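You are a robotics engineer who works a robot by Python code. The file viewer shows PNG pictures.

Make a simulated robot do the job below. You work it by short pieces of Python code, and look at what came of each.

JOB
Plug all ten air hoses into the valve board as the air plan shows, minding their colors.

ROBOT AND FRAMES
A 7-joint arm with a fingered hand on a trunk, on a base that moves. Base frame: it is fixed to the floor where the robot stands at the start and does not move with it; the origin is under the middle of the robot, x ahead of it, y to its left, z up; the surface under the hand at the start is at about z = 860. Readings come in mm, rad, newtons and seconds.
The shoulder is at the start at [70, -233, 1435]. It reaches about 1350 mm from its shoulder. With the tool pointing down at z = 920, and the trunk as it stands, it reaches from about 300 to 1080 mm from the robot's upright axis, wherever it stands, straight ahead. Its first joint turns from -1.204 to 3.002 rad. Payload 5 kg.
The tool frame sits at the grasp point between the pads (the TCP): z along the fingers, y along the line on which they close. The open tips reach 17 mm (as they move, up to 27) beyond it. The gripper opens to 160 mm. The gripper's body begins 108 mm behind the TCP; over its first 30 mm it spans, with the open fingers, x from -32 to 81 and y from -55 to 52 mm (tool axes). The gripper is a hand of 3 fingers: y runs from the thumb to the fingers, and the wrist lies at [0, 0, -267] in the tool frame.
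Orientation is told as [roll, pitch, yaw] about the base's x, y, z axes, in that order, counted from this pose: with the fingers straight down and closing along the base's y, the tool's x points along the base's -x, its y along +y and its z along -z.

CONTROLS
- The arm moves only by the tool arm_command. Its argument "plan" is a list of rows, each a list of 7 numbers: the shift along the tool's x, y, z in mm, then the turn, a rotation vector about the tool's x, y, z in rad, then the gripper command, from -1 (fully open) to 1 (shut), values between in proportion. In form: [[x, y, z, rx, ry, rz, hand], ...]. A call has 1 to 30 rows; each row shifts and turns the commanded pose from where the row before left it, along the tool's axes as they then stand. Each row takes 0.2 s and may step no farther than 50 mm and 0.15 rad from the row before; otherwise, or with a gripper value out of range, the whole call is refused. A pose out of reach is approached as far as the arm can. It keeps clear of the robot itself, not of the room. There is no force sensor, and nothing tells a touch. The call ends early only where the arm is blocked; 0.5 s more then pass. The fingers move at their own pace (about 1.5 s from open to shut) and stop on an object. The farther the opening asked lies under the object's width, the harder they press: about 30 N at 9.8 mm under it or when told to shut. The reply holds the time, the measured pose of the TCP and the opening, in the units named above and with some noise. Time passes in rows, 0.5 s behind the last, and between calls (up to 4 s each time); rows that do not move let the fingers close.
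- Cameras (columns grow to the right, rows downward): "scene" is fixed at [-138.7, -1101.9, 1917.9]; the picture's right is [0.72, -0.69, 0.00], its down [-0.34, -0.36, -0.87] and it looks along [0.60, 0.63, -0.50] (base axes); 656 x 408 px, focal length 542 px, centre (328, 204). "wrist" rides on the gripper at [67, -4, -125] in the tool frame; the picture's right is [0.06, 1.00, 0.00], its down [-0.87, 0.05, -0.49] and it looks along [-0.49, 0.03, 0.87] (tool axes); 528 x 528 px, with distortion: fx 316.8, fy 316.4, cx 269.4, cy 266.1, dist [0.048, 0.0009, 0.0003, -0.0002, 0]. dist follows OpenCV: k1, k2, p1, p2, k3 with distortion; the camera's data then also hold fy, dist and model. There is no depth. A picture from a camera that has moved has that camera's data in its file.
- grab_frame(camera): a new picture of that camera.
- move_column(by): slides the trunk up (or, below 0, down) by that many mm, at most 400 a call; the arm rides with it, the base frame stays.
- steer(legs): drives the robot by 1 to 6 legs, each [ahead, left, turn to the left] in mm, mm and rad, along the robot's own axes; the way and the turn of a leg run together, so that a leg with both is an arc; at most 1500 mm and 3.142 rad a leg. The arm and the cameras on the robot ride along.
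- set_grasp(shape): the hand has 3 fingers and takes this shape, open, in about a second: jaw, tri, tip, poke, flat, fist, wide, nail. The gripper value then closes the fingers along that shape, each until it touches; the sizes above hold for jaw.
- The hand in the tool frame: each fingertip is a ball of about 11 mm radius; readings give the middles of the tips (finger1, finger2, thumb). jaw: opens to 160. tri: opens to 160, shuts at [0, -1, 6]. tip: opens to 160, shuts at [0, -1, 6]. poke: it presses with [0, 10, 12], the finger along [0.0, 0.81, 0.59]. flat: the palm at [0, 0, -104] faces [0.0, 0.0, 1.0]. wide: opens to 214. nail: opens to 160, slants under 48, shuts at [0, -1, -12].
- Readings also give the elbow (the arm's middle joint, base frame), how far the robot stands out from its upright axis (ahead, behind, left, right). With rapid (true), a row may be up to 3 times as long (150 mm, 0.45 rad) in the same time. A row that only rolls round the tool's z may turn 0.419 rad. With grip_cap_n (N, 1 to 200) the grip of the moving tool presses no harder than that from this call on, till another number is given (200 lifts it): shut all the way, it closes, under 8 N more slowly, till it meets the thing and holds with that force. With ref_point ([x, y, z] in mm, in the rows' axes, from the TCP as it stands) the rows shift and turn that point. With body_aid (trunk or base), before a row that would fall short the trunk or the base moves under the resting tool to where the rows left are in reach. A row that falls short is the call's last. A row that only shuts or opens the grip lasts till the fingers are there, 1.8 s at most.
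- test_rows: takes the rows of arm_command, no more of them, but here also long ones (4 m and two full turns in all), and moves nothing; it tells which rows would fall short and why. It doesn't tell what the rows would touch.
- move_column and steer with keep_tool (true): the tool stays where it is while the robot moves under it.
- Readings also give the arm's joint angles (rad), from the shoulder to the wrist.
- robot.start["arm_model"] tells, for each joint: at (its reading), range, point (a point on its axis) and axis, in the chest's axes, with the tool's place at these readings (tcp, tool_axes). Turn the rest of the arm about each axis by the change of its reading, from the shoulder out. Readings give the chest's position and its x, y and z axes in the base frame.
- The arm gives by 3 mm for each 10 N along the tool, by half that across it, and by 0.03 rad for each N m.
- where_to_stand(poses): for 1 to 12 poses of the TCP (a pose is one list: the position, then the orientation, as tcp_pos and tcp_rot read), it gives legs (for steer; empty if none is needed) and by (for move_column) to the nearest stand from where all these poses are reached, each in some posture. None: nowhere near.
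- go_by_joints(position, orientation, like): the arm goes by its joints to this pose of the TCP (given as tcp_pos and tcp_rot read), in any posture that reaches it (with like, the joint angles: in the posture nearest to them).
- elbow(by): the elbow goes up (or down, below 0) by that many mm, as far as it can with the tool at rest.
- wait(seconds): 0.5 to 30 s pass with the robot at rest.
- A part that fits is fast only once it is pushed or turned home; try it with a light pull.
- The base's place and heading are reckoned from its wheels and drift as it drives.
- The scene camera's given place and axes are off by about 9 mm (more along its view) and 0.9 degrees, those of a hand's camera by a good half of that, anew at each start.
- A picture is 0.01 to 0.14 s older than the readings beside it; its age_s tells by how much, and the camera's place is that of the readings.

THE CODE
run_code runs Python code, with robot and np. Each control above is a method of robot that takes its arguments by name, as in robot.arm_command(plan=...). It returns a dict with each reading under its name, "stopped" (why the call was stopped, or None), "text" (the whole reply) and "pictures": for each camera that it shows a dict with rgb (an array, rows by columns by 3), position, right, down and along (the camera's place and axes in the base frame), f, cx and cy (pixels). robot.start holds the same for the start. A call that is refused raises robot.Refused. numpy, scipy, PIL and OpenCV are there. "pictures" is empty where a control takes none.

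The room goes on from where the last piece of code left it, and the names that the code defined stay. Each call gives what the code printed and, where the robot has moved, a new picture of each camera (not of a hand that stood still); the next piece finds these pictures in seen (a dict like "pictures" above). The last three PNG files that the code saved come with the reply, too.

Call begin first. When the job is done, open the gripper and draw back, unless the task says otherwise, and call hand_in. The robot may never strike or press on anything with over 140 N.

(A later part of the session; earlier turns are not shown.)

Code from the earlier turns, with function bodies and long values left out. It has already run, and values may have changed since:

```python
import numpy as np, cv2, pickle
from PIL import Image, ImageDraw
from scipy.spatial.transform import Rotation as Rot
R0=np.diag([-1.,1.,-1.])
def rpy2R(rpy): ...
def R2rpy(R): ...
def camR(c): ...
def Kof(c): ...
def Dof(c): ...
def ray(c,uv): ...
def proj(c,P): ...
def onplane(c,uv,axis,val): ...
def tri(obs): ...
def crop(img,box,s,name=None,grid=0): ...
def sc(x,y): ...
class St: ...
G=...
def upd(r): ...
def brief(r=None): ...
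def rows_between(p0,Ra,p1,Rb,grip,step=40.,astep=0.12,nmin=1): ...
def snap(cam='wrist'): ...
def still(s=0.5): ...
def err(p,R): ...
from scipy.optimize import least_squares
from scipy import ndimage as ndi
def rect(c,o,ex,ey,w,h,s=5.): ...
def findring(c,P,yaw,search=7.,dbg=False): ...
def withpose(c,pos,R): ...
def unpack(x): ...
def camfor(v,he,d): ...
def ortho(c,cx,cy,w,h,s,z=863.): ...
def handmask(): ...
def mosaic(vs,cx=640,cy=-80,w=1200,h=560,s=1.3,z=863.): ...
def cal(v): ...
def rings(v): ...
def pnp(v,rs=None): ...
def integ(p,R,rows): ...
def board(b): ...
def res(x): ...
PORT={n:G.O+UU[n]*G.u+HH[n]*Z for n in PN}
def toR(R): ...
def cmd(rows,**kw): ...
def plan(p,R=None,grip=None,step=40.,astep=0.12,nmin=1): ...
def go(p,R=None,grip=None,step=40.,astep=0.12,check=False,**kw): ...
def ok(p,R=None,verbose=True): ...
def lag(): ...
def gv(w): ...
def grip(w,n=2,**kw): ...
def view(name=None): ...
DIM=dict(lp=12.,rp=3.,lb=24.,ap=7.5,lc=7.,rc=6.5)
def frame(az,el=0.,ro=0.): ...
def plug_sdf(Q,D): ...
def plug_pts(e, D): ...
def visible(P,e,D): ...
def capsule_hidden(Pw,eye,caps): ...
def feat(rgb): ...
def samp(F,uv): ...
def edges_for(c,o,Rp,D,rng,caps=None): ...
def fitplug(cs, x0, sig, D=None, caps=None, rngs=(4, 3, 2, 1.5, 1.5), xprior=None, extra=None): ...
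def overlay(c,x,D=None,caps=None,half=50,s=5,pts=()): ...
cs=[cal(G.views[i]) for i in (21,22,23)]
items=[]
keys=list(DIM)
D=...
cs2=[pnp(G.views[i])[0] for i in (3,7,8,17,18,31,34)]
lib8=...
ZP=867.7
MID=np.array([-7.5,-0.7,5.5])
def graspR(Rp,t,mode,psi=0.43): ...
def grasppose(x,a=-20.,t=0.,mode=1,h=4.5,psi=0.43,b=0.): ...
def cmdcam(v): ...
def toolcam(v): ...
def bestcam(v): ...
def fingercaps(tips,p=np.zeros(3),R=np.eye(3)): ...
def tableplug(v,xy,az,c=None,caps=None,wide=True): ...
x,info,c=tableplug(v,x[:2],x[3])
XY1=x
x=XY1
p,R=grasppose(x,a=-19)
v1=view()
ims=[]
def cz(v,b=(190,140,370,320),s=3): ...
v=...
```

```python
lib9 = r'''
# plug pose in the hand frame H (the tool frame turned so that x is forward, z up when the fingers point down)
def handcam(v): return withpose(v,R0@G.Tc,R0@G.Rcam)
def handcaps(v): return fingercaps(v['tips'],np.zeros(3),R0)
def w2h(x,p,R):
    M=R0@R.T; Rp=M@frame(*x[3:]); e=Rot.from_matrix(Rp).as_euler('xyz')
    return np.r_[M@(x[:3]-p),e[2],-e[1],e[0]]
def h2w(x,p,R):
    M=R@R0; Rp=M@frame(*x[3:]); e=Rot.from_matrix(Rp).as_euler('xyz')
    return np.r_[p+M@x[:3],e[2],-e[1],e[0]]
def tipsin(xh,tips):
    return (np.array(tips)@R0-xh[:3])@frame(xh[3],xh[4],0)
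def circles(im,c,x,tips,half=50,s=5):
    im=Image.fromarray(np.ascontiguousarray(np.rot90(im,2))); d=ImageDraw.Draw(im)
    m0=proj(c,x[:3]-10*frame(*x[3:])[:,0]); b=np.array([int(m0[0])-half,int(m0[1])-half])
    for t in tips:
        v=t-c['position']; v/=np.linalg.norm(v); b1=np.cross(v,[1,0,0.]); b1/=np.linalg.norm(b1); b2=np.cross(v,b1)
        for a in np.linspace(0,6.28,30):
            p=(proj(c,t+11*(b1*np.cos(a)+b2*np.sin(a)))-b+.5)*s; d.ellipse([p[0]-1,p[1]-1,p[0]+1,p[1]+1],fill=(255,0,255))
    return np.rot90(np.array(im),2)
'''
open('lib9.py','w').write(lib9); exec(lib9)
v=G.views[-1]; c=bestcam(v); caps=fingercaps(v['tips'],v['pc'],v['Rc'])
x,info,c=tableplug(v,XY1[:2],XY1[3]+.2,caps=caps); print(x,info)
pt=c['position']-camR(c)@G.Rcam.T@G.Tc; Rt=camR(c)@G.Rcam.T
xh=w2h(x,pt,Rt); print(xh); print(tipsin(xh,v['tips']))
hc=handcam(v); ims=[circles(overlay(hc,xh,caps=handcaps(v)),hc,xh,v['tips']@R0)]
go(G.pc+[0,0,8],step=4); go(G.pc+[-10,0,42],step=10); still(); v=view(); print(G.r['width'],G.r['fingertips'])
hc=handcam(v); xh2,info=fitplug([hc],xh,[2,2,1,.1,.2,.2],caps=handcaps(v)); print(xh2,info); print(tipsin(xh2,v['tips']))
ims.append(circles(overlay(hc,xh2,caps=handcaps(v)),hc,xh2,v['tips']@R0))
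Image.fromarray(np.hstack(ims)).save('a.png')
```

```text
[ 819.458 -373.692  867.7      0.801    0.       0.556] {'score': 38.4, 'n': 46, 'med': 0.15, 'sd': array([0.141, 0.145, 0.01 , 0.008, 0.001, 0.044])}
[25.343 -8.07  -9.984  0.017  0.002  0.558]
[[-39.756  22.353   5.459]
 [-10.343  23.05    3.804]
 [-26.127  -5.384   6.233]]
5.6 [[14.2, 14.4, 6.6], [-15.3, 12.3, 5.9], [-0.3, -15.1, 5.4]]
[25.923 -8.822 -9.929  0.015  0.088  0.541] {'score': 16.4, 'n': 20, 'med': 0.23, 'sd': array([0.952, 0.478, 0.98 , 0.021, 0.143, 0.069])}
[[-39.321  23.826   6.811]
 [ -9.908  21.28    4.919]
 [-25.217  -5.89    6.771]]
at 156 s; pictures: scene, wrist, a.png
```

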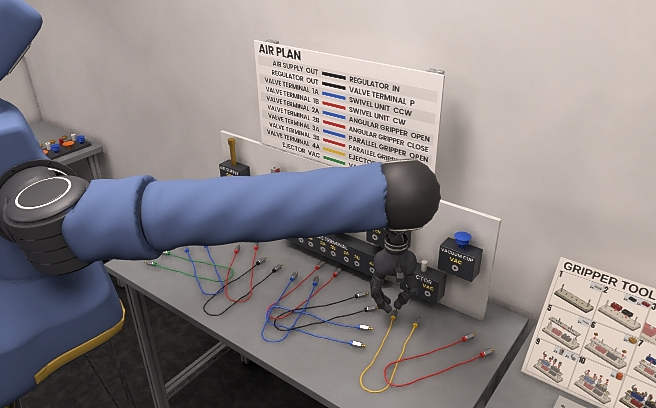

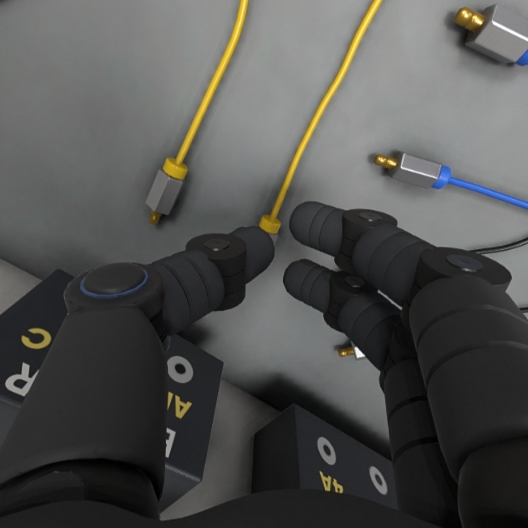

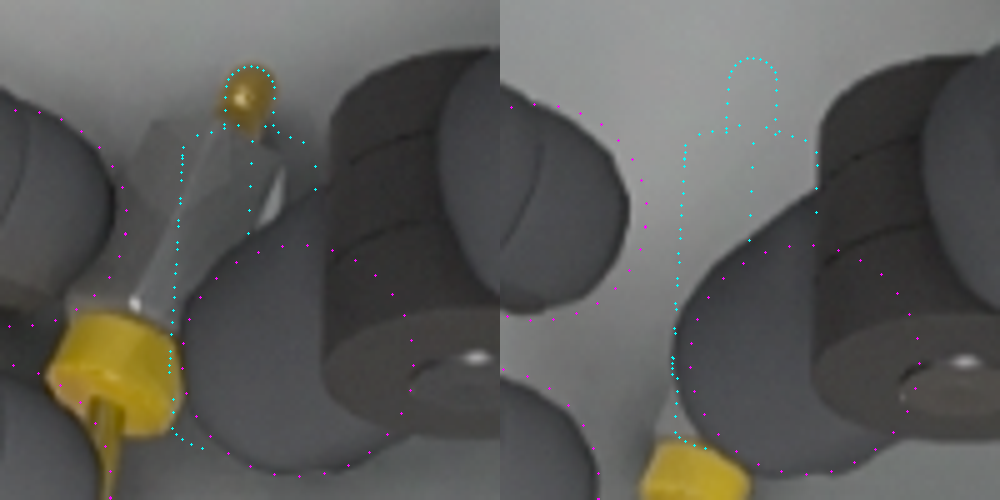

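```python
lib10 = r'''
def fingercaps(tips,p=np.zeros(3),R=np.eye(3)):
    caps=[]
    for k,t in enumerate(np.array(tips,float)):
        s=-1 if k==2 else 1; b=t+np.array([0,s*17,-18.]); c=t+np.array([0,s*38,-50.])
        caps+=[(p+R@t,p+R@b,11.3),(p+R@b,p+R@c,13.)]
    return caps
def colmask(rgb,col):
    f=cv2.GaussianBlur(rgb.astype(np.float32),(0,0),.7); r,g,b=f[...,0],f[...,1],f[...,2]; mx=f.max(2)+8
    if col=='gold': return np.clip(((r-b)/mx-.2)/.25,0,1)*np.clip(((g-b)/mx-.1)/.15,0,1)
    if col=='yellow': return np.clip(((g-b)/mx-.2)/.25,0,1)*np.clip(((r-b)/mx-.2)/.2,0,1)
    if col=='red': return np.clip(((r-g)/mx-.25)/.25,0,1)
    if col=='blue': return np.clip(((b-r)/mx-.2)/.25,0,1)
    if col=='green': return np.clip(((g-r)/mx-.15)/.2,0,1)
    if col=='black': return np.clip((55-f.max(2))/20,0,1)
def coarse(c,x0,col,rxy=8,raz=.35,caps=None):
    # colour-only search over x, y, azimuth
    Mg=cv2.GaussianBlur(colmask(c['rgb'],'gold'),(0,0),1.5); Mc=cv2.GaussianBlur(colmask(c['rgb'],col),(0,0),2.)
    best=(-1e9,None); g=np.arange(-rxy,rxy+.1,1.); X,Y=np.meshgrid(g,g); Dl=np.c_[X.ravel(),Y.ravel(),0*X.ravel()]
    pg=np.array([[9.5,0,0],[7,0,0],[11,0,0.]]); pcl=np.array([[-28,0,0],[-28,4,0],[-28,-4,0],[-26,0,4],[-30,0,-2.]])
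    for da in np.arange(-raz,raz+.001,.04):
        Rp=frame(x0[3]+da,x0[4]); o=x0[:3]+frame(x0[3],x0[4])[:,0]*-10+Rp[:,0]*10+Dl
        def sc(M,pp):
            uv=proj(c,(o[:,None]+pp@Rp.T).reshape(-1,3)); return ndi.map_coordinates(M,[uv[:,1],uv[:,0]],order=1).reshape(len(o),-1).mean(1)
        s=sc(Mg,pg)+sc(Mc,pcl)-.7*sc(Mg,np.array([[16,0,0],[-10,0,0.]]))-(0 if col=='black' else .7)*sc(Mc,np.array([[-16,0,0],[-10,0,0.]]))-.0004*(Dl**2).sum(1)
        k=s.argmax()
        if s[k]>best[0]: best=(s[k],np.r_[o[k],x0[3]+da,x0[4],x0[5]])
    return best[1],best[0]
def tableplug(v,xy,az,col,c=None,caps=None,rxy=8,raz=.35):
    c=c or bestcam(v)
    x0,s=coarse(c,np.array([xy[0],xy[1],ZP,az,0,.54]),col,rxy,raz)
    x,info=fitplug([c],x0,[3,3,.01,.1,.001,.08],caps=caps,rngs=(3,2.5,2,1.5,1.5)); info['col']=round(float(s),2)
    return x,info,c
def toolpose(c):
    Rt=camR(c)@G.Rcam.T; return c['position']-Rt@G.Tc,Rt
'''
open('lib10.py','w').write(lib10); exec(lib10)
ims=[]
for v in G.views[-5:-1]:
    c=bestcam(v); pt,Rt=toolpose(c); caps=fingercaps(v['tips'],pt,Rt)
    x,info,c=tableplug(v,XY1[:2],XY1[3]+.1,'yellow',caps=caps); print(x,info)
    xh=w2h(x,pt,Rt); print(xh); print(tipsin(xh,v['tips']))
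    hc=handcam(v); ims.append(circles(overlay(hc,xh,caps=handcaps(v),half=60,s=4),hc,xh,v['tips']@R0,60,4))
Image.fromarray(np.vstack([np.hstack(ims[:2]),np.hstack(ims[2:])])).save('a.png')
```

```text
[ 819.495 -375.785  867.7      0.343    0.       0.516] {'score': 80.7, 'n': 94, 'med': 0.19, 'sd': array([0.103, 0.089, 0.01 , 0.005, 0.001, 0.055]), 'col': 1.98}
[ 23.254  -9.086 -10.417  -0.439  -0.002   0.52 ]
[[-49.025  12.984   3.229]
 [-20.669  25.525   4.68 ]
 [-13.854 -24.523   5.192]]
[ 817.155 -370.798  867.7      0.486    0.       0.527] {'score': 70.2, 'n': 81, 'med': 0.2, 'sd': array([0.101, 0.092, 0.01 , 0.005, 0.001, 0.049]), 'col': 1.96}
[ 25.63   -4.507 -10.039  -0.298   0.001   0.53 ]
[[-44.791   7.792   4.286]
 [-16.526  16.582   4.157]
 [-20.911 -17.824   5.661]]
[ 817.325 -370.927  867.7      0.489    0.       0.529] {'score': 71.7, 'n': 80, 'med': 0.16, 'sd': array([0.101, 0.092, 0.01 , 0.005, 0.001, 0.049]), 'col': 1.97}
[ 25.667  -4.82  -10.109  -0.296   0.001   0.531]
[[-44.664   7.432   3.653]
 [-16.609  16.914   4.225]
 [-21.084 -17.481   5.73 ]]
[ 817.6   -371.266  867.7      0.47     0.       0.526] {'score': 62.1, 'n': 69, 'med': 0.14, 'sd': array([0.114, 0.095, 0.01 , 0.005, 0.001, 0.049]), 'col': 1.97}
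[25.74  -5.041 -9.977 -0.314  0.001  0.529]
[[-44.309   5.213   5.429]
 [-16.718  15.432   3.797]
 [-22.406 -16.59    6.203]]
at 156 s; pictures: a.png
```

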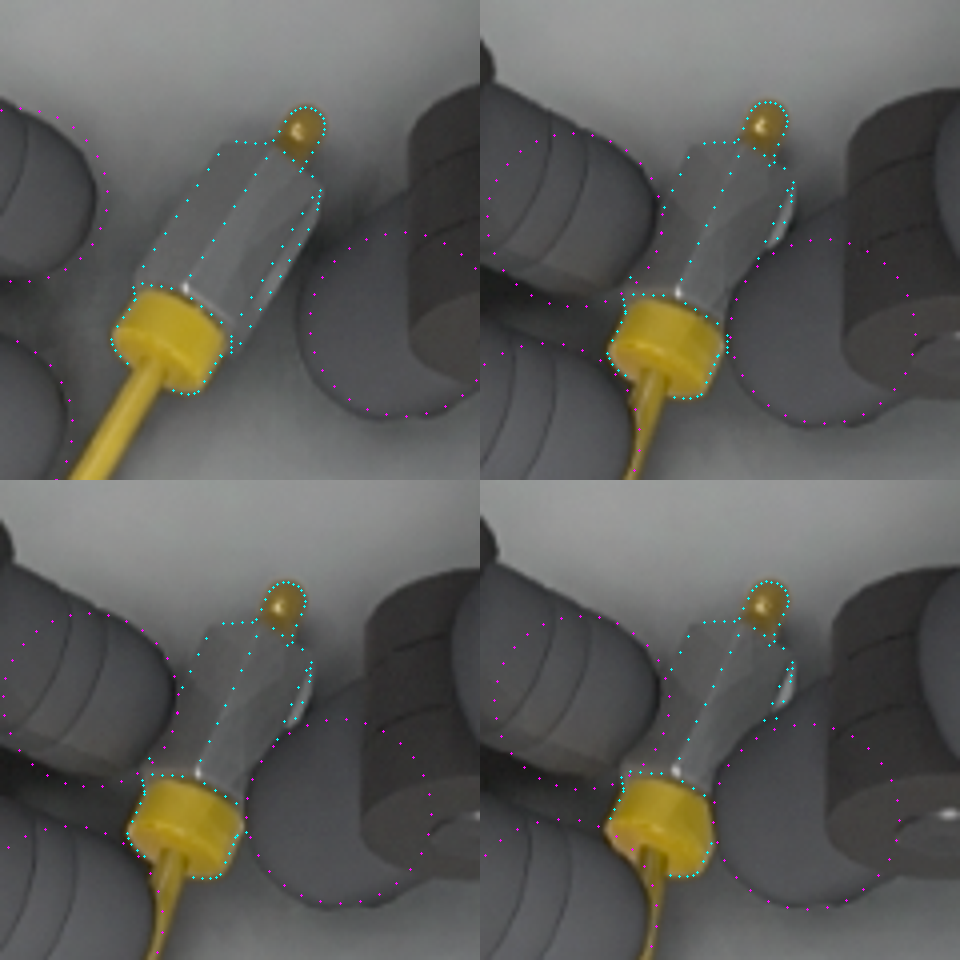

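```python
go(G.pc+[-12,0,0],grip=gv(45)); grip(45); still(); v=view()
x,info,c=tableplug(v,(818,-372),0.45,'yellow'); print(x,info); XY1=x
grip(25); print(G.r['width'],G.r['fingertips'])
p,R=grasppose(x,a=-19)
go(p+[0,0,20],R); go(p+[0,0,4],R,step=6); still()
for dz in (4,3,2,1,0,-1,-2,-3):
    go(p+[0,0,dz],R); still(0.6); v=view(); c=cal(v); 
    xx,info=fitplug([c],x,[3,3,3,.1,.001,.01],caps=fingercaps(v['tips'],*toolpose(c)),rngs=(3,2,1.5))
    print(dz,G.pc[2].round(1),G.p[2],toolpose(c)[0][2].round(1),G.r['width'],G.r['fingertips'],proj(c,xx[:3]).round(1))
go(p+[0,0,3],R)
```

```text
[ 818.486 -371.688  867.7      0.471    0.       0.564] {'score': 80.2, 'n': 96, 'med': 0.22, 'sd': array([0.132, 0.113, 0.01 , 0.006, 0.001, 0.053]), 'col': 1.91}
24.7 [[15.0, 22.6, 5.9], [-15.3, 22.9, 7.3], [-0.2, -24.1, 5.3]]
4 881.7 881.5 880.4 24.2 [[15.4, 23.4, 6.8], [-15.3, 22.9, 7.3], [-0.2, -24.1, 5.3]] [260.4 284.2]
3 880.7 881.5 880.4 24.2 [[15.4, 23.4, 6.8], [-15.3, 22.9, 7.3], [-0.2, -24.1, 5.3]] [260.3 284.3]
2 879.7 880.4 880.6 24.2 [[15.4, 23.4, 6.8], [-15.3, 22.9, 7.3], [-0.2, -24.1, 5.3]] [260.5 285.4]
1 878.7 878.3 879.7 24.1 [[15.4, 23.4, 6.8], [-15.3, 22.9, 7.3], [-0.2, -24.1, 5.3]] [260.1 286.6]
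0 877.7 880.1 879.5 24.2 [[15.4, 23.4, 6.8], [-15.0, 22.8, 5.7], [-0.1, -25.4, 4.9]] [258.8 286.6]
-1 876.7 880.0 878.4 24.2 [[15.4, 23.4, 6.8], [-14.1, 23.1, 7.2], [-0.4, -24.2, 4.9]] [259.2 286.6]
-2 875.7 879.9 877.9 24.9 [[14.5, 23.0, 5.5], [-15.0, 22.9, 6.1], [-0.4, -24.2, 4.9]] [259.1 286.7]
-3 874.7 879.8 879.0 25.3 [[14.5, 23.0, 5.5], [-15.0, 22.9, 6.1], [-0.4, -24.2, 4.9]] [259.4 286.7]
at 170 s; pictures: scene, wrist
```

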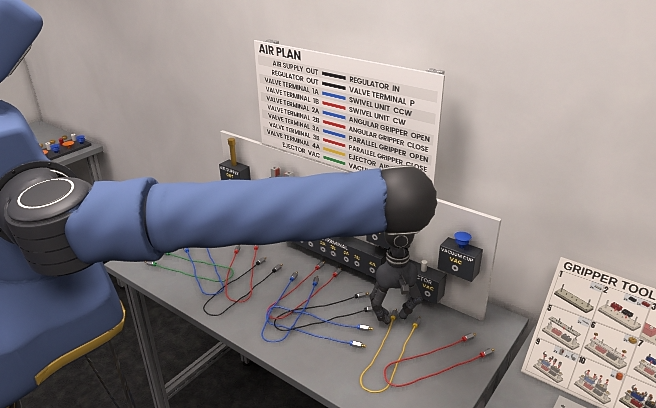

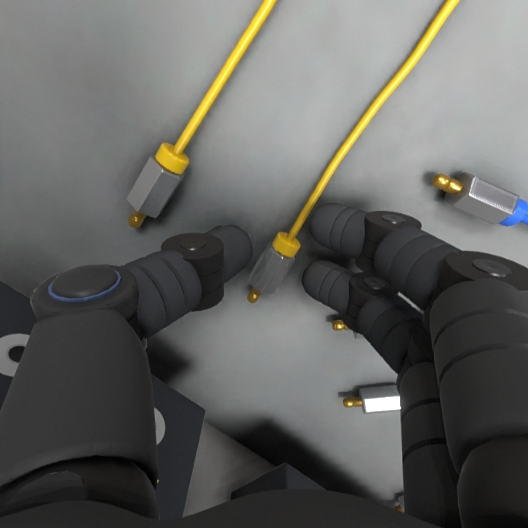

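```python
lib11 = r'''
def inhand(v,xh0,col,sig=(3,3,1.5,.15,.1,.2),rxy=5,raz=.25,search=True):
    hc=handcam(v)
    x0=coarse(hc,np.array(xh0,float),col,rxy,raz)[0] if search else np.array(xh0,float)
    x,info=fitplug([hc],x0,sig,caps=handcaps(v),rngs=(3,2.5,2,1.5,1.5))
    im=circles(overlay(hc,x,caps=handcaps(v),half=60,s=4),hc,x,v['tips']@R0,60,4)
    return x,info,im
def tile(ims,name='a.png',n=3):
    ims=list(ims); n=min(n,len(ims))
    while len(ims)%n: ims.append(ims[0]*0)
    Image.fromarray(np.vstack([np.hstack(ims[i:i+n]) for i in range(0,len(ims),n)])).save(name)
'''
open('lib11.py','w').write(lib11); exec(lib11)
p,R=grasppose(XY1,a=-17,psi=0.36,b=-1); p[2]=879.6
go(p,R); still(); print(lag())
ims=[]; xh=w2h(XY1,G.pc,G.Rc)
grip(0,4,grip_cap_n=30)
for dz in (0,3,3,8):
    if dz: go(G.pc+[0,0,dz])
    v=view(); xh,info,im=inhand(v,xh,'yellow'); ims.append(im); print(dz,lag()[0],G.r['width'],G.r['fingertips'],xh,info['score'])
tile(ims,n=2)
```

```text
(array([1.1, 0.4, 1.8]), array([-2.,  2.,  7.]))
0 [1.1 0.4 2. ] 3.9 [[15.4, 6.0, 6.2], [-15.4, 11.0, 6.3], [0.2, -16.1, 4.4]] [ 25.193  -5.47  -12.472  -0.182   0.031   0.488] 51.3
3 [ 0.7 -0.5  1.4] 1.9 [[15.2, 4.7, 5.4], [-14.5, 9.9, 6.1], [0.2, -14.4, 3.9]] [ 23.422  -6.873 -12.651  -0.247   0.016   0.536] 37.7
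3 [ 1.2 -0.4  0.2] 0.9 [[14.4, 2.5, 5.4], [-14.0, 7.8, 5.6], [0.4, -11.2, 2.9]] [ 20.68   -9.115 -12.897  -0.397  -0.029   0.588] 20.4
8 [ 0.5 -0.8  1.3] 0.0 [[14.4, 2.5, 5.4], [-15.9, 4.8, 5.0], [0.6, -10.0, 3.3]] [ 16.636  -9.892 -13.098  -0.404  -0.063   0.604] 9.9
at 175 s; pictures: scene, wrist, a.png
```

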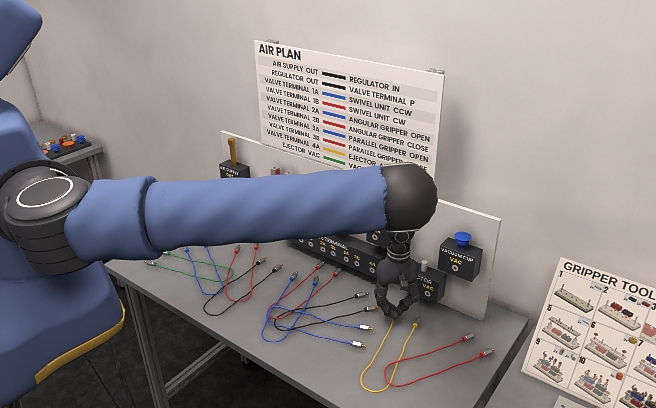

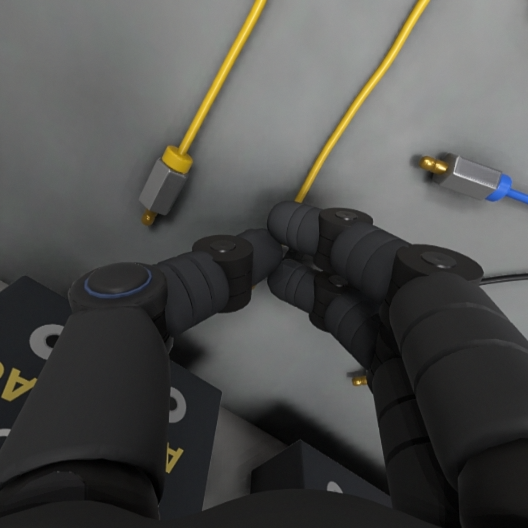

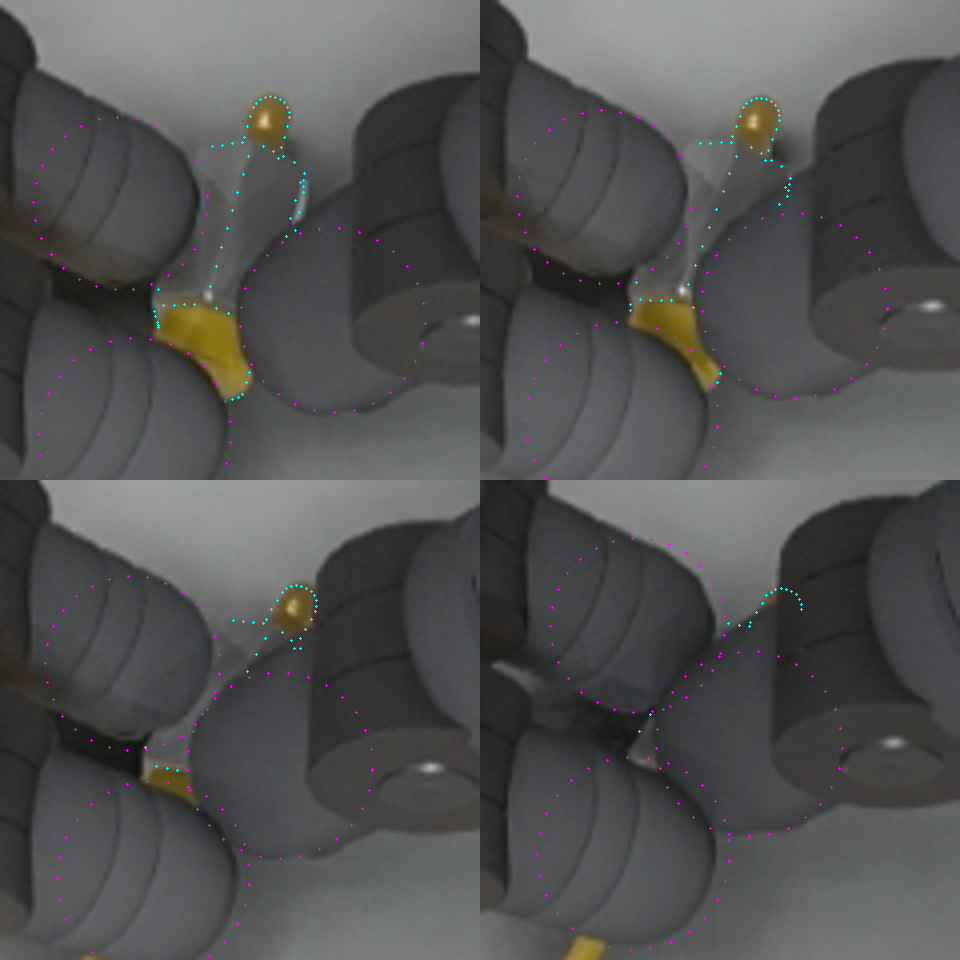

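```python
go(G.pc+[-15,-10,35],grip=gv(40)); upd(robot.set_grasp(shape='nail')); G.grip=-1; grip(30,grip_cap_n=200); still(); v=view(); print(G.r['width'],G.r['fingertips'])
x,info,c=tableplug(v,(818,-372),0.47,'yellow',rxy=12); print(x,info); XY1=x
ims=[overlay(c,x,half=60,s=4)]
p,R=grasppose(x,a=-17,psi=0.25); p[2]=868
grip(26); go(p+[0,0,12],R); go(p,R,step=6); still(); 
for z in (866,864,862,860,858):
    go(np.r_[p[:2],z],R); still(0.6); v=view(); c=cal(v)
    xx,info=fitplug([c],x,[3,3,3,.1,.001,.01],caps=fingercaps(v['tips'],*toolpose(c)),rngs=(3,2,1.5))
    print(z,G.p[2],toolpose(c)[0][2].round(1),G.r['width'],G.r['fingertips'],proj(c,xx[:3]).round(1))
    if G.p[2]-z>2.5: break
ims.append(overlay(c,xx,half=60,s=4)); tile(ims)
```

```text
30.4 [[15.2, 24.8, -11.6], [-14.9, 26.8, -11.8], [0.2, -27.0, -13.4]]
[ 821.847 -373.581  867.7      0.427    0.       0.575] {'score': 79.3, 'n': 94, 'med': 0.19, 'sd': array([0.133, 0.117, 0.01 , 0.006, 0.001, 0.053]), 'col': 1.91}
866 866.7 866.9 25.5 [[14.7, 23.9, -11.2], [-14.8, 23.6, -11.2], [-0.4, -24.7, -12.7]] [263.5 297.7]
864 864.4 864.1 25.5 [[14.7, 23.9, -11.2], [-14.8, 23.6, -11.2], [-0.4, -24.7, -12.7]] [264.2 299.7]
862 862.2 863.3 25.5 [[14.7, 23.9, -11.2], [-14.8, 23.6, -11.2], [-0.4, -24.7, -12.7]] [265.1 303.4]
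860 860.9 860.3 25.5 [[14.7, 23.9, -11.2], [-14.8, 23.6, -11.2], [-0.4, -24.7, -12.7]] [264.2 306.2]
858 858.3 858.8 25.4 [[14.7, 23.9, -11.2], [-14.8, 23.6, -11.2], [-0.4, -24.7, -12.7]] [264.7 307.5]
at 190 s; pictures: scene, wrist, a.png
```

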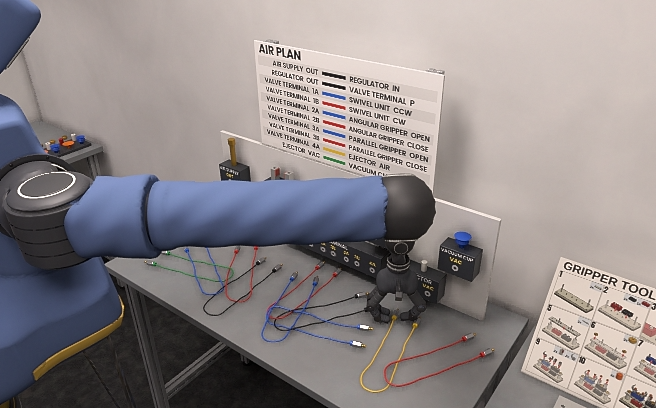

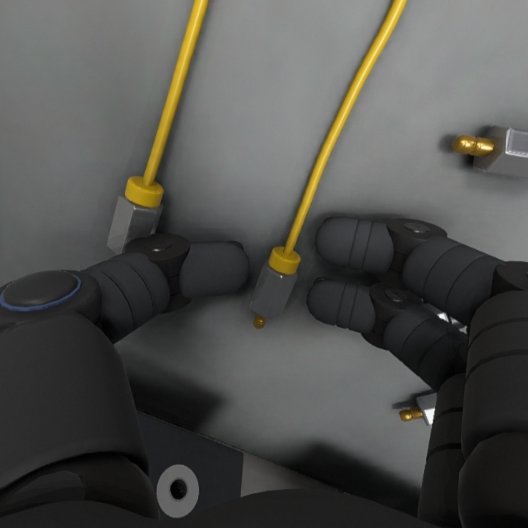

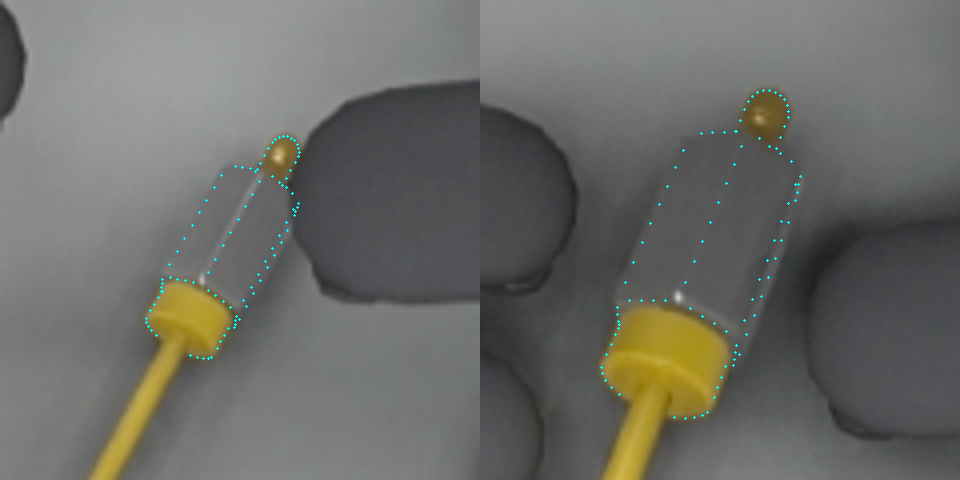

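```python
ims=[]; xh=w2h(XY1,G.p,G.R)
grip(0,3,grip_cap_n=8)
for dz in (0,4,4,8):
    if dz: go(G.pc+[0,0,dz])
    v=view(); xh,info,im=inhand(v,xh,'yellow'); ims.append(im); print(dz,lag()[0],G.r['width'],G.r['fingertips'],xh,info['score'])
tile(ims,n=2); print(tipsin(xh,v['tips']))
```

```text
0 [1.  0.7 0.5] 8.2 [[14.8, 11.9, -10.7], [-15.8, 15.5, -11.1], [-0.4, -19.4, -12.8]] [24.661 -4.281  8.442 -0.142  0.028  0.503] 70.9
4 [ 0.9 -1.1 -0.1] 3.4 [[15.2, 7.2, -11.4], [-15.1, 13.4, -11.4], [0.2, -17.9, -12.7]] [23.508 -3.05   7.338 -0.091  0.006  0.521] 49.3
4 [1.8 0.2 0.4] 1.5 [[15.0, 6.2, -12.0], [-15.1, 13.4, -11.4], [-0.4, -16.0, -12.7]] [23.051 -2.606  6.839 -0.075 -0.026  0.464] 49.6
8 [ 2.4 -0.1  0.5] 1.5 [[15.0, 6.2, -12.0], [-15.1, 13.4, -11.4], [-0.4, -16.0, -12.7]] [23.43  -2.559  6.398 -0.076 -0.023  0.476] 48.9
[[-39.103   5.814   4.703]
 [ -9.631  15.28    4.782]
 [-22.082 -15.152   5.795]]
at 194 s; pictures: scene, wrist, a.png
```

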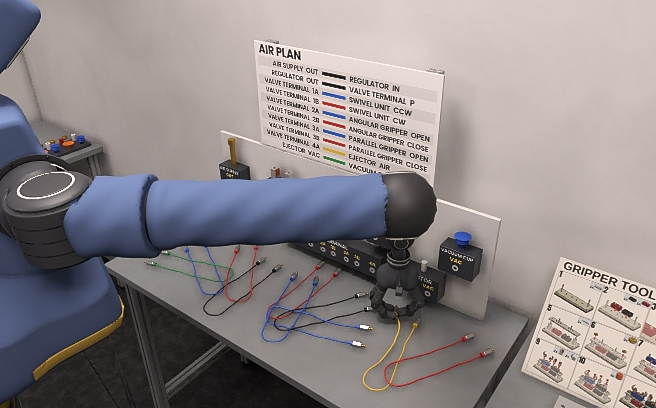

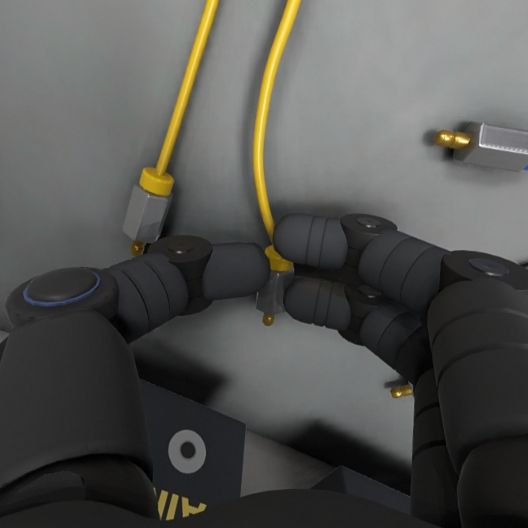

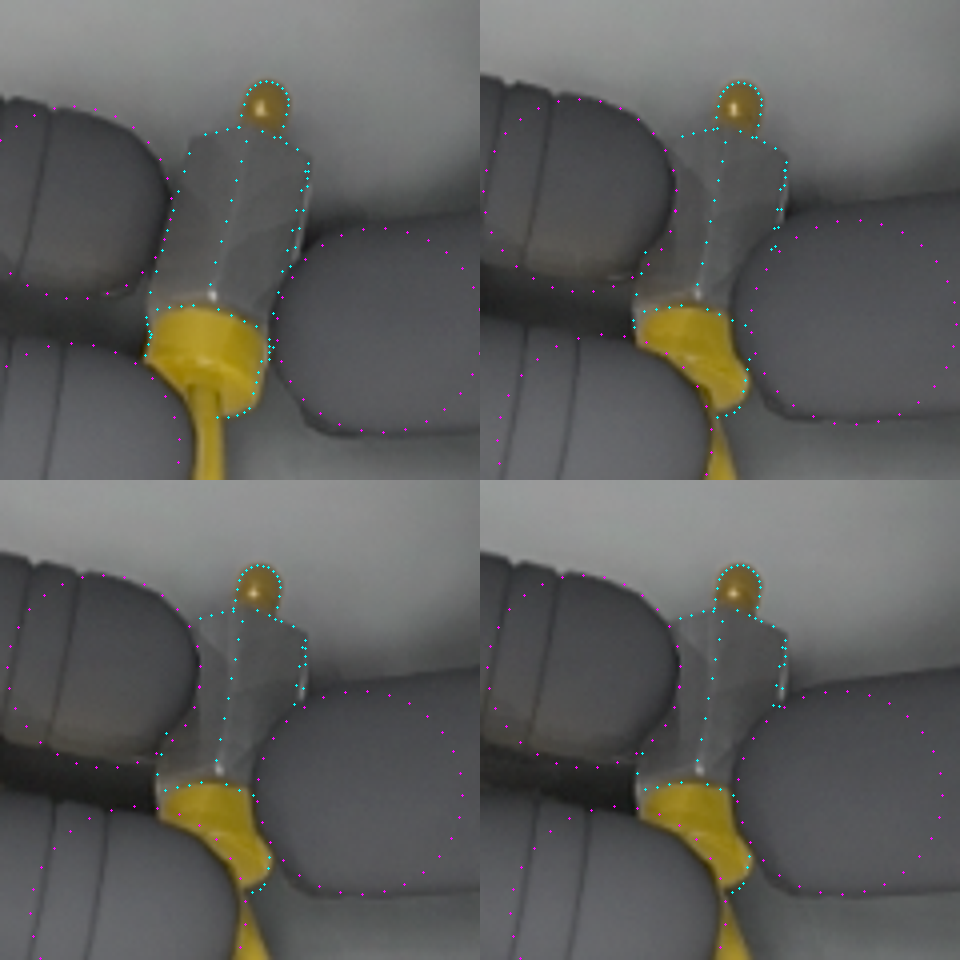

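```python
# lay it down a little farther from its twin
Rz=Rot.from_rotvec([0,0,0.15-h2w(xh,G.pc,G.Rc)[3]]).as_matrix()
go([745,-372,876],Rz@G.Rc,step=15,astep=.08); go([745,-372,862],step=4); grip(26,3,grip_cap_n=200); go([745,-372,930],step=15); still(); v=view()
x,info,c=tableplug(v,(768,-370),0.15,'yellow',rxy=14,raz=.5); print(x,info); XY1=x
lib12 = r'''
AM=robot.start['arm_model']; Q0=np.array(AM['at']); QR=np.array(AM['range']); AP=np.array(AM['point']); AX=np.array(AM['axis']); AX/=np.linalg.norm(AX,axis=1,keepdims=True)
def fk(q,ch=None):
    ch=np.array(G.r['chest position']) if ch is None else np.array(ch,float); CA=np.array(G.r['chest axes']).T
    R=CA.copy(); t=ch.copy(); pts=[]; axs=[]
    for i in range(7):
        pts.append(R@AP[i]+t); axs.append(R@AX[i])
        Ri=Rot.from_rotvec(AX[i]*(q[i]-Q0[i])).as_matrix(); t=t+R@(AP[i]-Ri@AP[i]); R=R@Ri
    Rt=R@np.array(AM['tool_axes']).T; u,s,vt=np.linalg.svd(Rt)
    return R@np.array(AM['tcp'])+t,u@vt,np.array(pts),np.array(axs)
def ik(p,R,q0,ch=None,iters=80,center=0.05):
    q=np.array(q0,float); mid=QR.mean(1); half=(QR[:,1]-QR[:,0])/2
    for it in range(iters):
        pp,RR_,pts,axs=fk(q,ch); e=np.r_[(p-pp)/300,Rot.from_matrix(R@RR_.T).as_rotvec()]
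        J=np.vstack([np.cross(axs,pp-pts).T/300,axs.T]); Ji=J.T@np.linalg.inv(J@J.T+1e-4*np.eye(6))
        s=(q-mid)/half; dq=Ji@e-(np.eye(7)-Ji@J)@(s**7)*center*4
        q=np.clip(q+dq*min(1,.3/(np.abs(dq).max()+1e-9)),QR[:,0],QR[:,1])
    return q,float(np.linalg.norm(e[:3])*300+np.linalg.norm(e[3:])*300),float(np.minimum(q-QR[:,0],QR[:,1]-q).min()),pts
def portx(n,d=0.,el=0.): return np.r_[PORT[n]-d*G.n,G.yaw,el,.54]
'''
open('lib12.py','w').write(lib12); exec(lib12)
print(fk(G.r['joint angles'])[0],G.p)
for dz in (0,-150,-300):
    ch=np.array(G.r['chest position'])+[0,0,dz]; print('trunk',dz)
    for n in ('SUP','RIN','A1','A4','EVAC','CUP'):
        p,R=grasppose(portx(n),a=-22,t=1.05,mode=2)
        best=max((ik(p,R,q0,ch) for q0 in ([1.9,.3,-2.1,2,-1,-1,-1.5],[1,.5,-1,1.8,0,0,-1.5],[.5,.3,0,1.5,0,0,2],[1.9,.3,-2.1,2,-1,-1,2.5])),key=lambda r:r[2]-r[1])
        print(' ',n,best[0].round(2),round(best[1],1),round(best[2],2),'elbow',best[3][3].round(),'wrist',best[3][5].round())
```

```text
[ 771.198 -367.119  867.7      0.196    0.       0.489] {'score': 83.1, 'n': 98, 'med': 0.28, 'sd': array([0.123, 0.095, 0.01 , 0.006, 0.001, 0.034]), 'col': 1.94}
[ 743.189 -368.353  934.813] [ 744.8 -371.   930.9]
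trunk 0
  SUP [ 1.08  0.   -1.71  1.73  0.69 -1.6   2.09] 0.0 0.4 elbow [ 564. -199. 1175.] wrist [ 525.  302. 1186.]
  RIN [ 0.95  0.1  -1.79  1.67  0.95 -1.4   1.9 ] 0.0 0.5 elbow [ 525. -252. 1112.] wrist [ 536.  233. 1066.]
  A1 [ 0.21  0.2  -0.77  1.94  0.64 -0.99  1.16] 0.0 0.58 elbow [ 212. -320.  905.] wrist [ 572.   -5. 1066.]
  A4 [ 0.07  0.39 -0.18  1.96 -0.28 -0.87  1.71] 0.0 0.55 elbow [ 145. -444.  926.] wrist [ 613. -277. 1066.]
  EVAC [ 0.08  0.52  0.07  1.81 -0.6  -0.65  1.88] 0.0 0.7 elbow [ 149. -517.  963.] wrist [ 641. -459. 1066.]
  CUP [ 0.21  0.6   0.21  1.84 -0.92 -0.67  2.1 ] 0.0 0.54 elbow [ 201. -558. 1001.] wrist [ 652. -529. 1186.]
trunk -150
  SUP [ 1.08 -0.01 -1.4   1.84  0.31 -1.74  2.16] 0.0 0.26 elbow [ 568. -190. 1034.] wrist [ 525.  302. 1186.]
  RIN [ 1.08  0.13 -1.64  1.87  0.6  -1.61  2.11] 0.0 0.4 elbow [ 566. -272. 1029.] wrist [ 536.  233. 1066.]
  A1 [ 0.63  0.39 -1.13  2.09  0.93 -1.37  1.28] 0.0 0.42 elbow [ 398. -418.  874.] wrist [ 572.   -5. 1066.]
  A4 [ 0.23  0.23  0.07  2.11 -0.88 -1.13  2.01] 0.0 0.4 elbow [ 232. -364.  770.] wrist [ 613. -277. 1066.]
  EVAC [ 0.24  0.54  0.18  1.95 -0.99 -0.8   2.19] 0.0 0.48 elbow [ 220. -529.  837.] wrist [ 641. -459. 1066.]
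  CUP [ 0.4   0.84  0.08  1.92 -1.11 -0.63  2.53] 0.0 0.36 elbow [ 251. -656.  965.] wrist [ 652. -529. 1186.]
trunk -300
  SUP [ 2.27 -0.26 -1.94  1.79 -1.25 -0.45 -1.63] 0.0 0.14 elbow [ 489.  -59. 1477.] wrist [ 525.  302. 1186.]
  RIN [ 1.    0.07 -1.23  1.96  0.11 -1.76  2.19] 0.0 0.25 elbow [ 549. -238.  847.] wrist [ 536.  233. 1066.]
  A1 [ 0.7   0.32 -0.86  2.2   0.32 -1.64  1.64] 0.0 0.31 elbow [ 439. -386.  746.] wrist [ 572.   -5. 1066.]
  A4 [ 1.83  1.03 -1.93  2.21 -0.66 -0.8  -2.88] 0.0 0.13 elbow [ 382. -699. 1213.] wrist [ 613. -277. 1066.]
  EVAC [ 0.5   0.87 -0.07  2.03 -1.16 -0.71  2.72] 0.0 0.28 elbow [ 280. -662.  842.] wrist [ 641. -459. 1066.]
  CUP [ 0.77  1.09 -0.24  1.94 -1.2  -0.49  2.86] 0.0 0.14 elbow [ 284. -729.  977.] wrist [ 652. -529. 1186.]
at 200 s; pictures: scene, wrist
```

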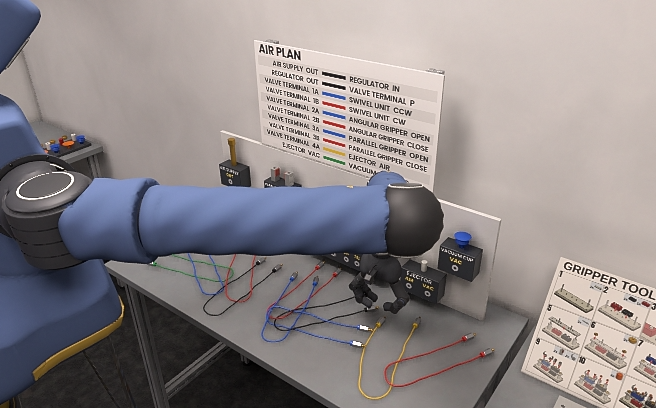

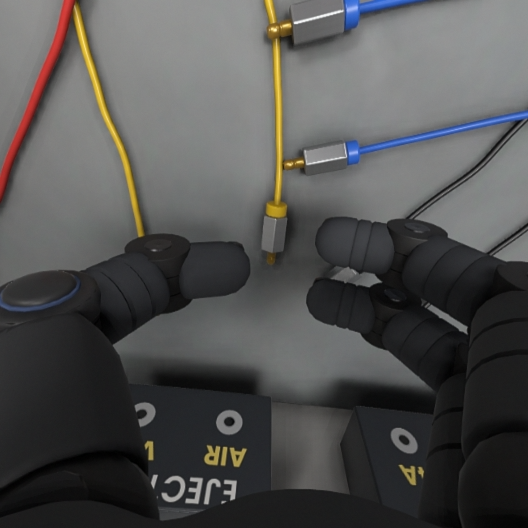

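```python
go([740,-420,1020],step=30); upd(robot.set_grasp(shape='jaw')); G.grip=-1
go([800,-580,1040],[0,0.2,0],check=True); still(); v=view(); c=bestcam(v)
XR=[]
for xy,az in (((892,-576),-0.37),((858,-640),-0.37)):
    x,info,c=tableplug(v,xy,az,'red',rxy=14); print(x,info); XR.append(x)
mosaic([v],cx=760,cy=-520,w=400,h=400,s=2).save('a.png')
q=np.array(G.r['joint angles']); print(q)
for x in XR:
    p,R=grasppose(x,a=-21,t=1.05,mode=2,h=3.5)
    for dz in (0,-150):
        q0=q.copy(); q0[6]=-2.5
        r=ik(p,R,q0,np.array(G.r['chest position'])+[0,0,dz],center=0.01); print(r[0].round(2),r[1:3],r[3][3].round(),r[3][5].round())
```

```text
[ 890.362 -578.488  867.7     -0.303   -0.       0.551] {'score': 87.0, 'n': 97, 'med': 0.14, 'sd': array([0.203, 0.153, 0.01 , 0.009, 0.001, 0.062]), 'col': 1.67}
[ 874.155 -643.056  867.7     -0.306   -0.       0.507] {'score': 85.7, 'n': 94, 'med': 0.12, 'sd': array([0.199, 0.151, 0.01 , 0.009, 0.001, 0.063]), 'col': 1.51}
[ 1.892  0.829 -2.265  1.285 -1.384  0.403  0.374]
[ 1.64  0.99 -2.57  1.72  0.22 -0.86 -3.  ] (21.419239184922112, 0.0) [ 397. -697. 1421.] [ 653. -498. 1017.]
[ 1.88  1.16 -2.47  1.9  -0.11 -0.85 -3.  ] (9.02982061627253, 0.0) [ 313. -745. 1325.] [ 649. -500. 1013.]
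[ 1.66  1.07 -2.57  1.69  0.27 -0.76 -3.  ] (66.52543814067198, 0.0) [ 358. -722. 1422.] [ 647. -557. 1027.]
[ 1.97  1.24 -2.57  1.87 -0.04 -0.75 -3.  ] (46.37501072439656, 0.0) [ 270. -762. 1328.] [ 638. -562. 1020.]
at 204 s; pictures: scene, wrist, a.png
```

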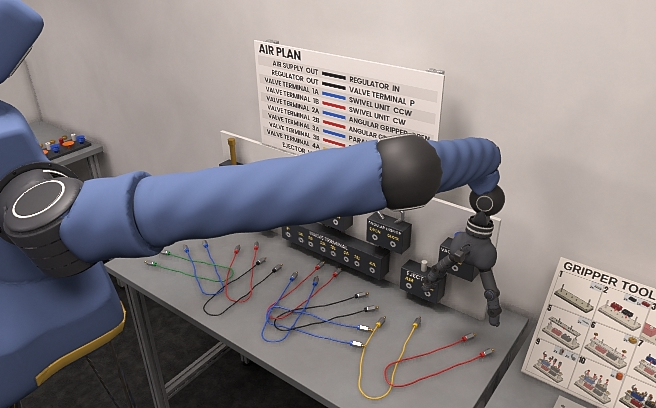

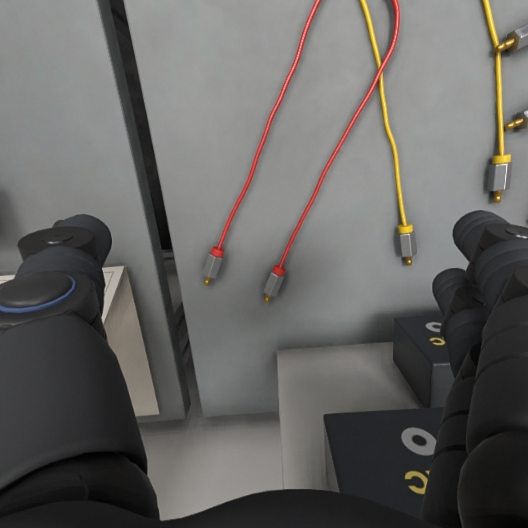

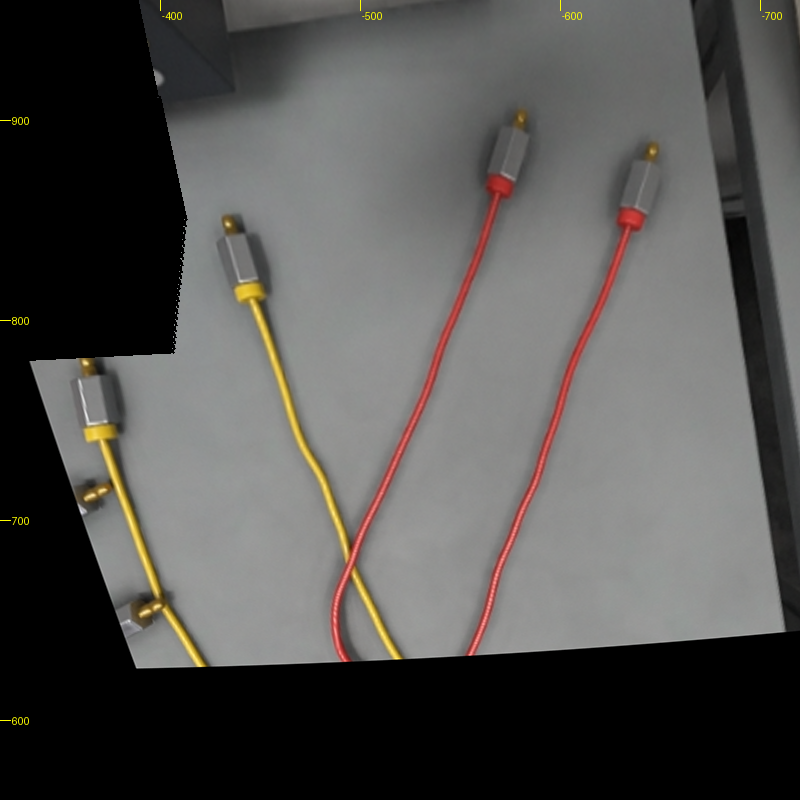

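```python
lib13 = r'''
def ike(p,R,q0,ez,ch=None,iters=60):
    q=np.array(q0,float)
    for it in range(iters):
        pp,RR_,pts,axs=fk(q,ch); e=np.r_[(p-pp)/300,Rot.from_matrix(R@RR_.T).as_rotvec(),(ez-pts[3][2])/300]
        Je=np.cross(axs,pts[3]-pts)[:,2]/300; Je[3:]=0
        J=np.vstack([np.cross(axs,pp-pts).T/300,axs.T,Je]); dq=J.T@np.linalg.solve(J@J.T+1e-4*np.eye(7),e)
        q=q+dq*min(1,.25/(np.abs(dq).max()+1e-9))
        if np.linalg.norm(e)<1e-4: break
    return q,float(np.linalg.norm(e)*300),float(np.minimum(q-QR[:,0],QR[:,1]-q).min()),pts
'''
open('lib13.py','w').write(lib13); exec(lib13)
for dz in (0,100):
  ch=np.array(G.r['chest position'])+[0,0,dz]; print('trunk',dz)
  for n,x in [('SUP',portx('SUP')),('RIN',portx('RIN')),('A1',portx('A1')),('A4',portx('A4')),('EVAC',portx('EVAC')),('CUP',portx('CUP')),('R1',XR[0]),('blkL',np.array([714,94,ZP,.18,0,0])),('Y1',XY1)]:
    p,R=grasppose(x,a=-21,t=1.05,mode=2); s=n+': '
    q=[0.8,.6,-1,1.9,.3,-1.2,2.]
    for ez in (1050,1150,1250,1350):
        q,e,m,pts=ike(p,R,q,ez,ch); s+=' | %d m=%.2f j%d e=%.0f'%(ez,m,np.minimum(q-QR[:,0],QR[:,1]-q).argmin()+1,e)+str(pts[3][:2].round())
    print(s)
go([640,-480,1150],[0,0,0],check=True); go([560,-560,1200],[0,-0.2,-1.3],check=True); still(); v1=view()
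go([520,-560,1200],[0,-0.3,-2.1],check=True); still(); v2=view(); brief()
tile([np.rot90(v1['rgb'],2),np.rot90(v2['rgb'],2)])
```

```text
trunk 0
SUP:  | 1050 m=-0.28 j5 e=0[458. -90.] | 1150 m=-1.01 j5 e=0[522. -53.] | 1250 m=-2.97 j5 e=0[586. -99.] | 1350 m=-3.20 j5 e=0[608. -89.]
RIN:  | 1050 m=0.27 j5 e=0[ 485. -233.] | 1150 m=0.53 j2 e=0[ 557. -274.] | 1250 m=-1.01 j7 e=0[ 603. -200.] | 1350 m=-1.43 j7 e=0[ 617. -126.]
A1:  | 1050 m=0.57 j4 e=0[ 407. -480.] | 1150 m=0.56 j4 e=0[ 482. -501.] | 1250 m=0.21 j7 e=0[ 541. -489.] | 1350 m=-0.40 j7 e=0[ 591. -437.]
A4:  | 1050 m=0.53 j4 e=0[ 227. -622.] | 1150 m=0.53 j4 e=0[ 290. -674.] | 1250 m=0.45 j7 e=0[ 357. -688.] | 1350 m=0.24 j7 e=0[ 427. -667.]
EVAC:  | 1050 m=0.68 j4 e=0[ 162. -642.] | 1150 m=0.67 j7 e=0[ 196. -709.] | 1250 m=0.49 j7 e=0[ 246. -741.] | 1350 m=0.30 j7 e=0[ 311. -741.]
CUP:  | 1050 m=0.65 j4 e=0[ 188. -636.] | 1150 m=0.59 j7 e=0[ 182. -713.] | 1250 m=0.44 j7 e=0[ 196. -756.] | 1350 m=0.30 j7 e=0[ 226. -773.]
R1:  | 1050 m=0.79 j4 e=0[ 151. -645.] | 1150 m=0.57 j7 e=0[ 193. -710.] | 1250 m=0.30 j7 e=0[ 253. -739.] | 1350 m=0.00 j7 e=0[ 329. -732.]
blkL:  | 1050 m=0.10 j5 e=0[ 452. -402.] | 1150 m=-0.01 j5 e=0[ 542. -366.] | 1250 m=0.17 j3 e=0[ 595. -334.] | 1350 m=-1.91 j7 e=0[ 626. -192.]
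Y1:  | 1050 m=0.49 j4 e=0[  63. -652.] | 1150 m=0.49 j4 e=0[ 126. -723.] | 1250 m=0.50 j4 e=0[ 210. -753.] | 1350 m=0.25 j3 e=0[ 317. -738.]
trunk 100
SUP:  | 1050 m=0.21 j2 e=0[325. -93.] | 1150 m=0.16 j5 e=0[ 477. -153.] | 1250 m=0.37 j7 e=0[ 558. -212.] | 1350 m=-1.14 j7 e=0[ 592. -124.]
RIN:  | 1050 m=0.43 j2 e=0[ 363. -216.] | 1150 m=0.49 j2 e=0[ 485. -248.] | 1250 m=0.26 j7 e=0[ 559. -250.] | 1350 m=-0.85 j7 e=0[ 600. -176.]
A1:  | 1050 m=0.71 j4 e=0[ 296. -425.] | 1150 m=0.72 j4 e=0[ 412. -474.] | 1250 m=0.63 j7 e=0[ 499. -471.] | 1350 m=0.15 j7 e=0[ 567. -434.]
A4:  | 1050 m=0.68 j4 e=0[ 155. -518.] | 1150 m=0.68 j4 e=0[ 233. -619.] | 1250 m=0.68 j7 e=0[ 318. -659.] | 1350 m=0.43 j7 e=0[ 407. -652.]
EVAC:  | 1050 m=0.82 j4 e=0[ 133. -524.] | 1150 m=0.81 j4 e=0[ 164. -642.] | 1250 m=0.69 j7 e=0[ 221. -702.] | 1350 m=0.46 j7 e=0[ 297. -721.]
CUP:  | 1050 m=0.68 j5 e=0[ 176. -511.] | 1150 m=0.74 j4 e=0[ 158. -643.] | 1250 m=0.68 j7 e=0[ 176. -714.] | 1350 m=0.50 j7 e=0[ 213. -752.]
R1:  | 1050 m=0.95 j2 e=0[ 131. -524.] | 1150 m=0.84 j7 e=0[ 168. -641.] | 1250 m=0.51 j7 e=0[ 233. -698.] | 1350 m=0.17 j7 e=0[ 318. -710.]
blkL:  | 1050 m=0.45 j5 e=0[ 311. -405.] | 1150 m=0.32 j5 e=0[ 452. -401.] | 1250 m=0.26 j3 e=0[ 545. -353.] | 1350 m=0.07 j3 e=0[ 600. -301.]
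Y1:  | 1050 m=0.66 j4 e=0[  18. -526.] | 1150 m=0.66 j4 e=0[  80. -652.] | 1250 m=0.66 j4 e=0[ 174. -715.] | 1350 m=0.58 j7 e=0[ 295. -722.]
would fall short: row 6, 7 (row 6: joint 3, 5 at its end (1 is at the shoulder); short by 3.0 mm and 0.017 rad; another posture of the arm reaches the last pose; with body_aid the robot looks for a place from which the rows are in reach)
fingertips at the last pose, as now bent (base frame): [[644.0, -523.0, 1192.0], [652.0, -551.0, 1197.0], [473.0, -586.0, 1195.0]]
Traceback (most recent call last):
  File "code31", line 22, in <module>
    go([640,-480,1150],[0,0,0],check=True); go([560,-560,1200],[0,-0.2,-1.3],check=True); still(); v1=view()
                                            ~~^^^^^^^^^^^^^^^^^^^^^^^^^^^^^^^^^^^^^^^^^^
RuntimeError: out of reach
at 205 s; pictures: scene, wrist
```

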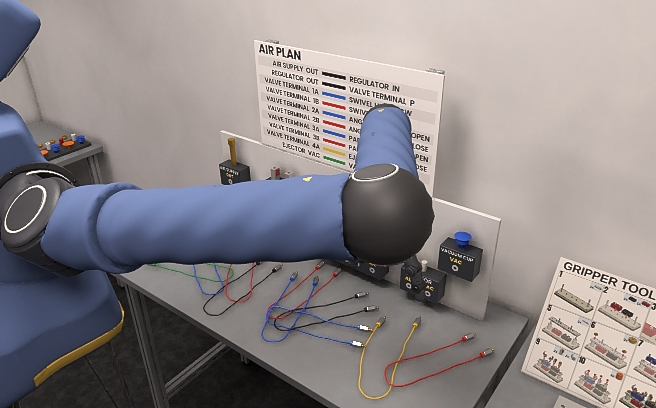

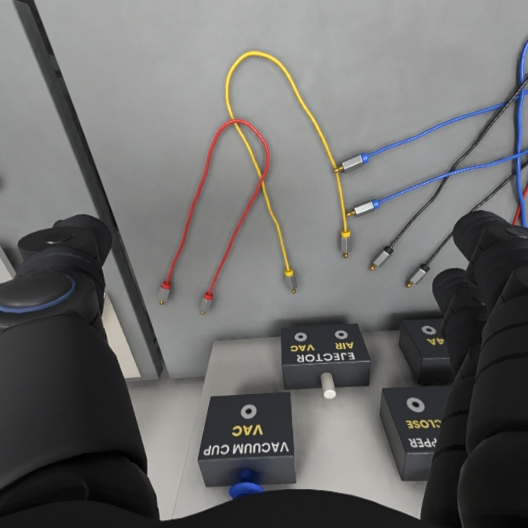

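```python
r=upd(robot.move_column(by=100,keep_tool=True)); brief(); print(r['elbow'],r['chest position'],r['trunk travel left (down, up)']); still(); print(lag())
G.pc=G.p.copy(); G.Rc=G.R.copy()
ims=[]
for p,rp in [([640,-520,1120],[0,-0.1,-1.2]),([640,-520,1120],[0,-0.15,-2.0])]:
    go(p,rp,check=True); still(); v=view(); brief(); print(G.r['elbow']); ims.append(np.rot90(v['rgb'],2))
tile(ims)
```

```text
t 207.4 pos [640.6, -480.6, 1150.1] rot [0.002, 0.002, 0.001] w 159.8 stop None q [2.084, 1.124, -2.281, 2.004, -1.265, 0.093, 0.815]
[314.7, -728.1, 1637.6] [4.4, -8.5, 1529.4] [-921.0, 19.0]
(array([ 0.6, -0.4,  0.5]), array([4., 0., 1.]))
t 211.2 pos [641.2, -520.8, 1120.4] rot [0.001, -0.104, -1.198] w 159.8 stop None q [2.004, 1.155, -2.244, 1.995, -1.297, -0.058, 1.986]
[309.9, -734.3, 1615.1]
t 213.6 pos [639.9, -518.7, 1121.0] rot [0.0, -0.151, -1.995] w 159.8 stop None q [1.957, 1.089, -2.21, 1.936, -1.381, 0.003, 2.793]
[344.4, -715.8, 1618.4]
at 214 s; pictures: scene, wrist, a.png
```

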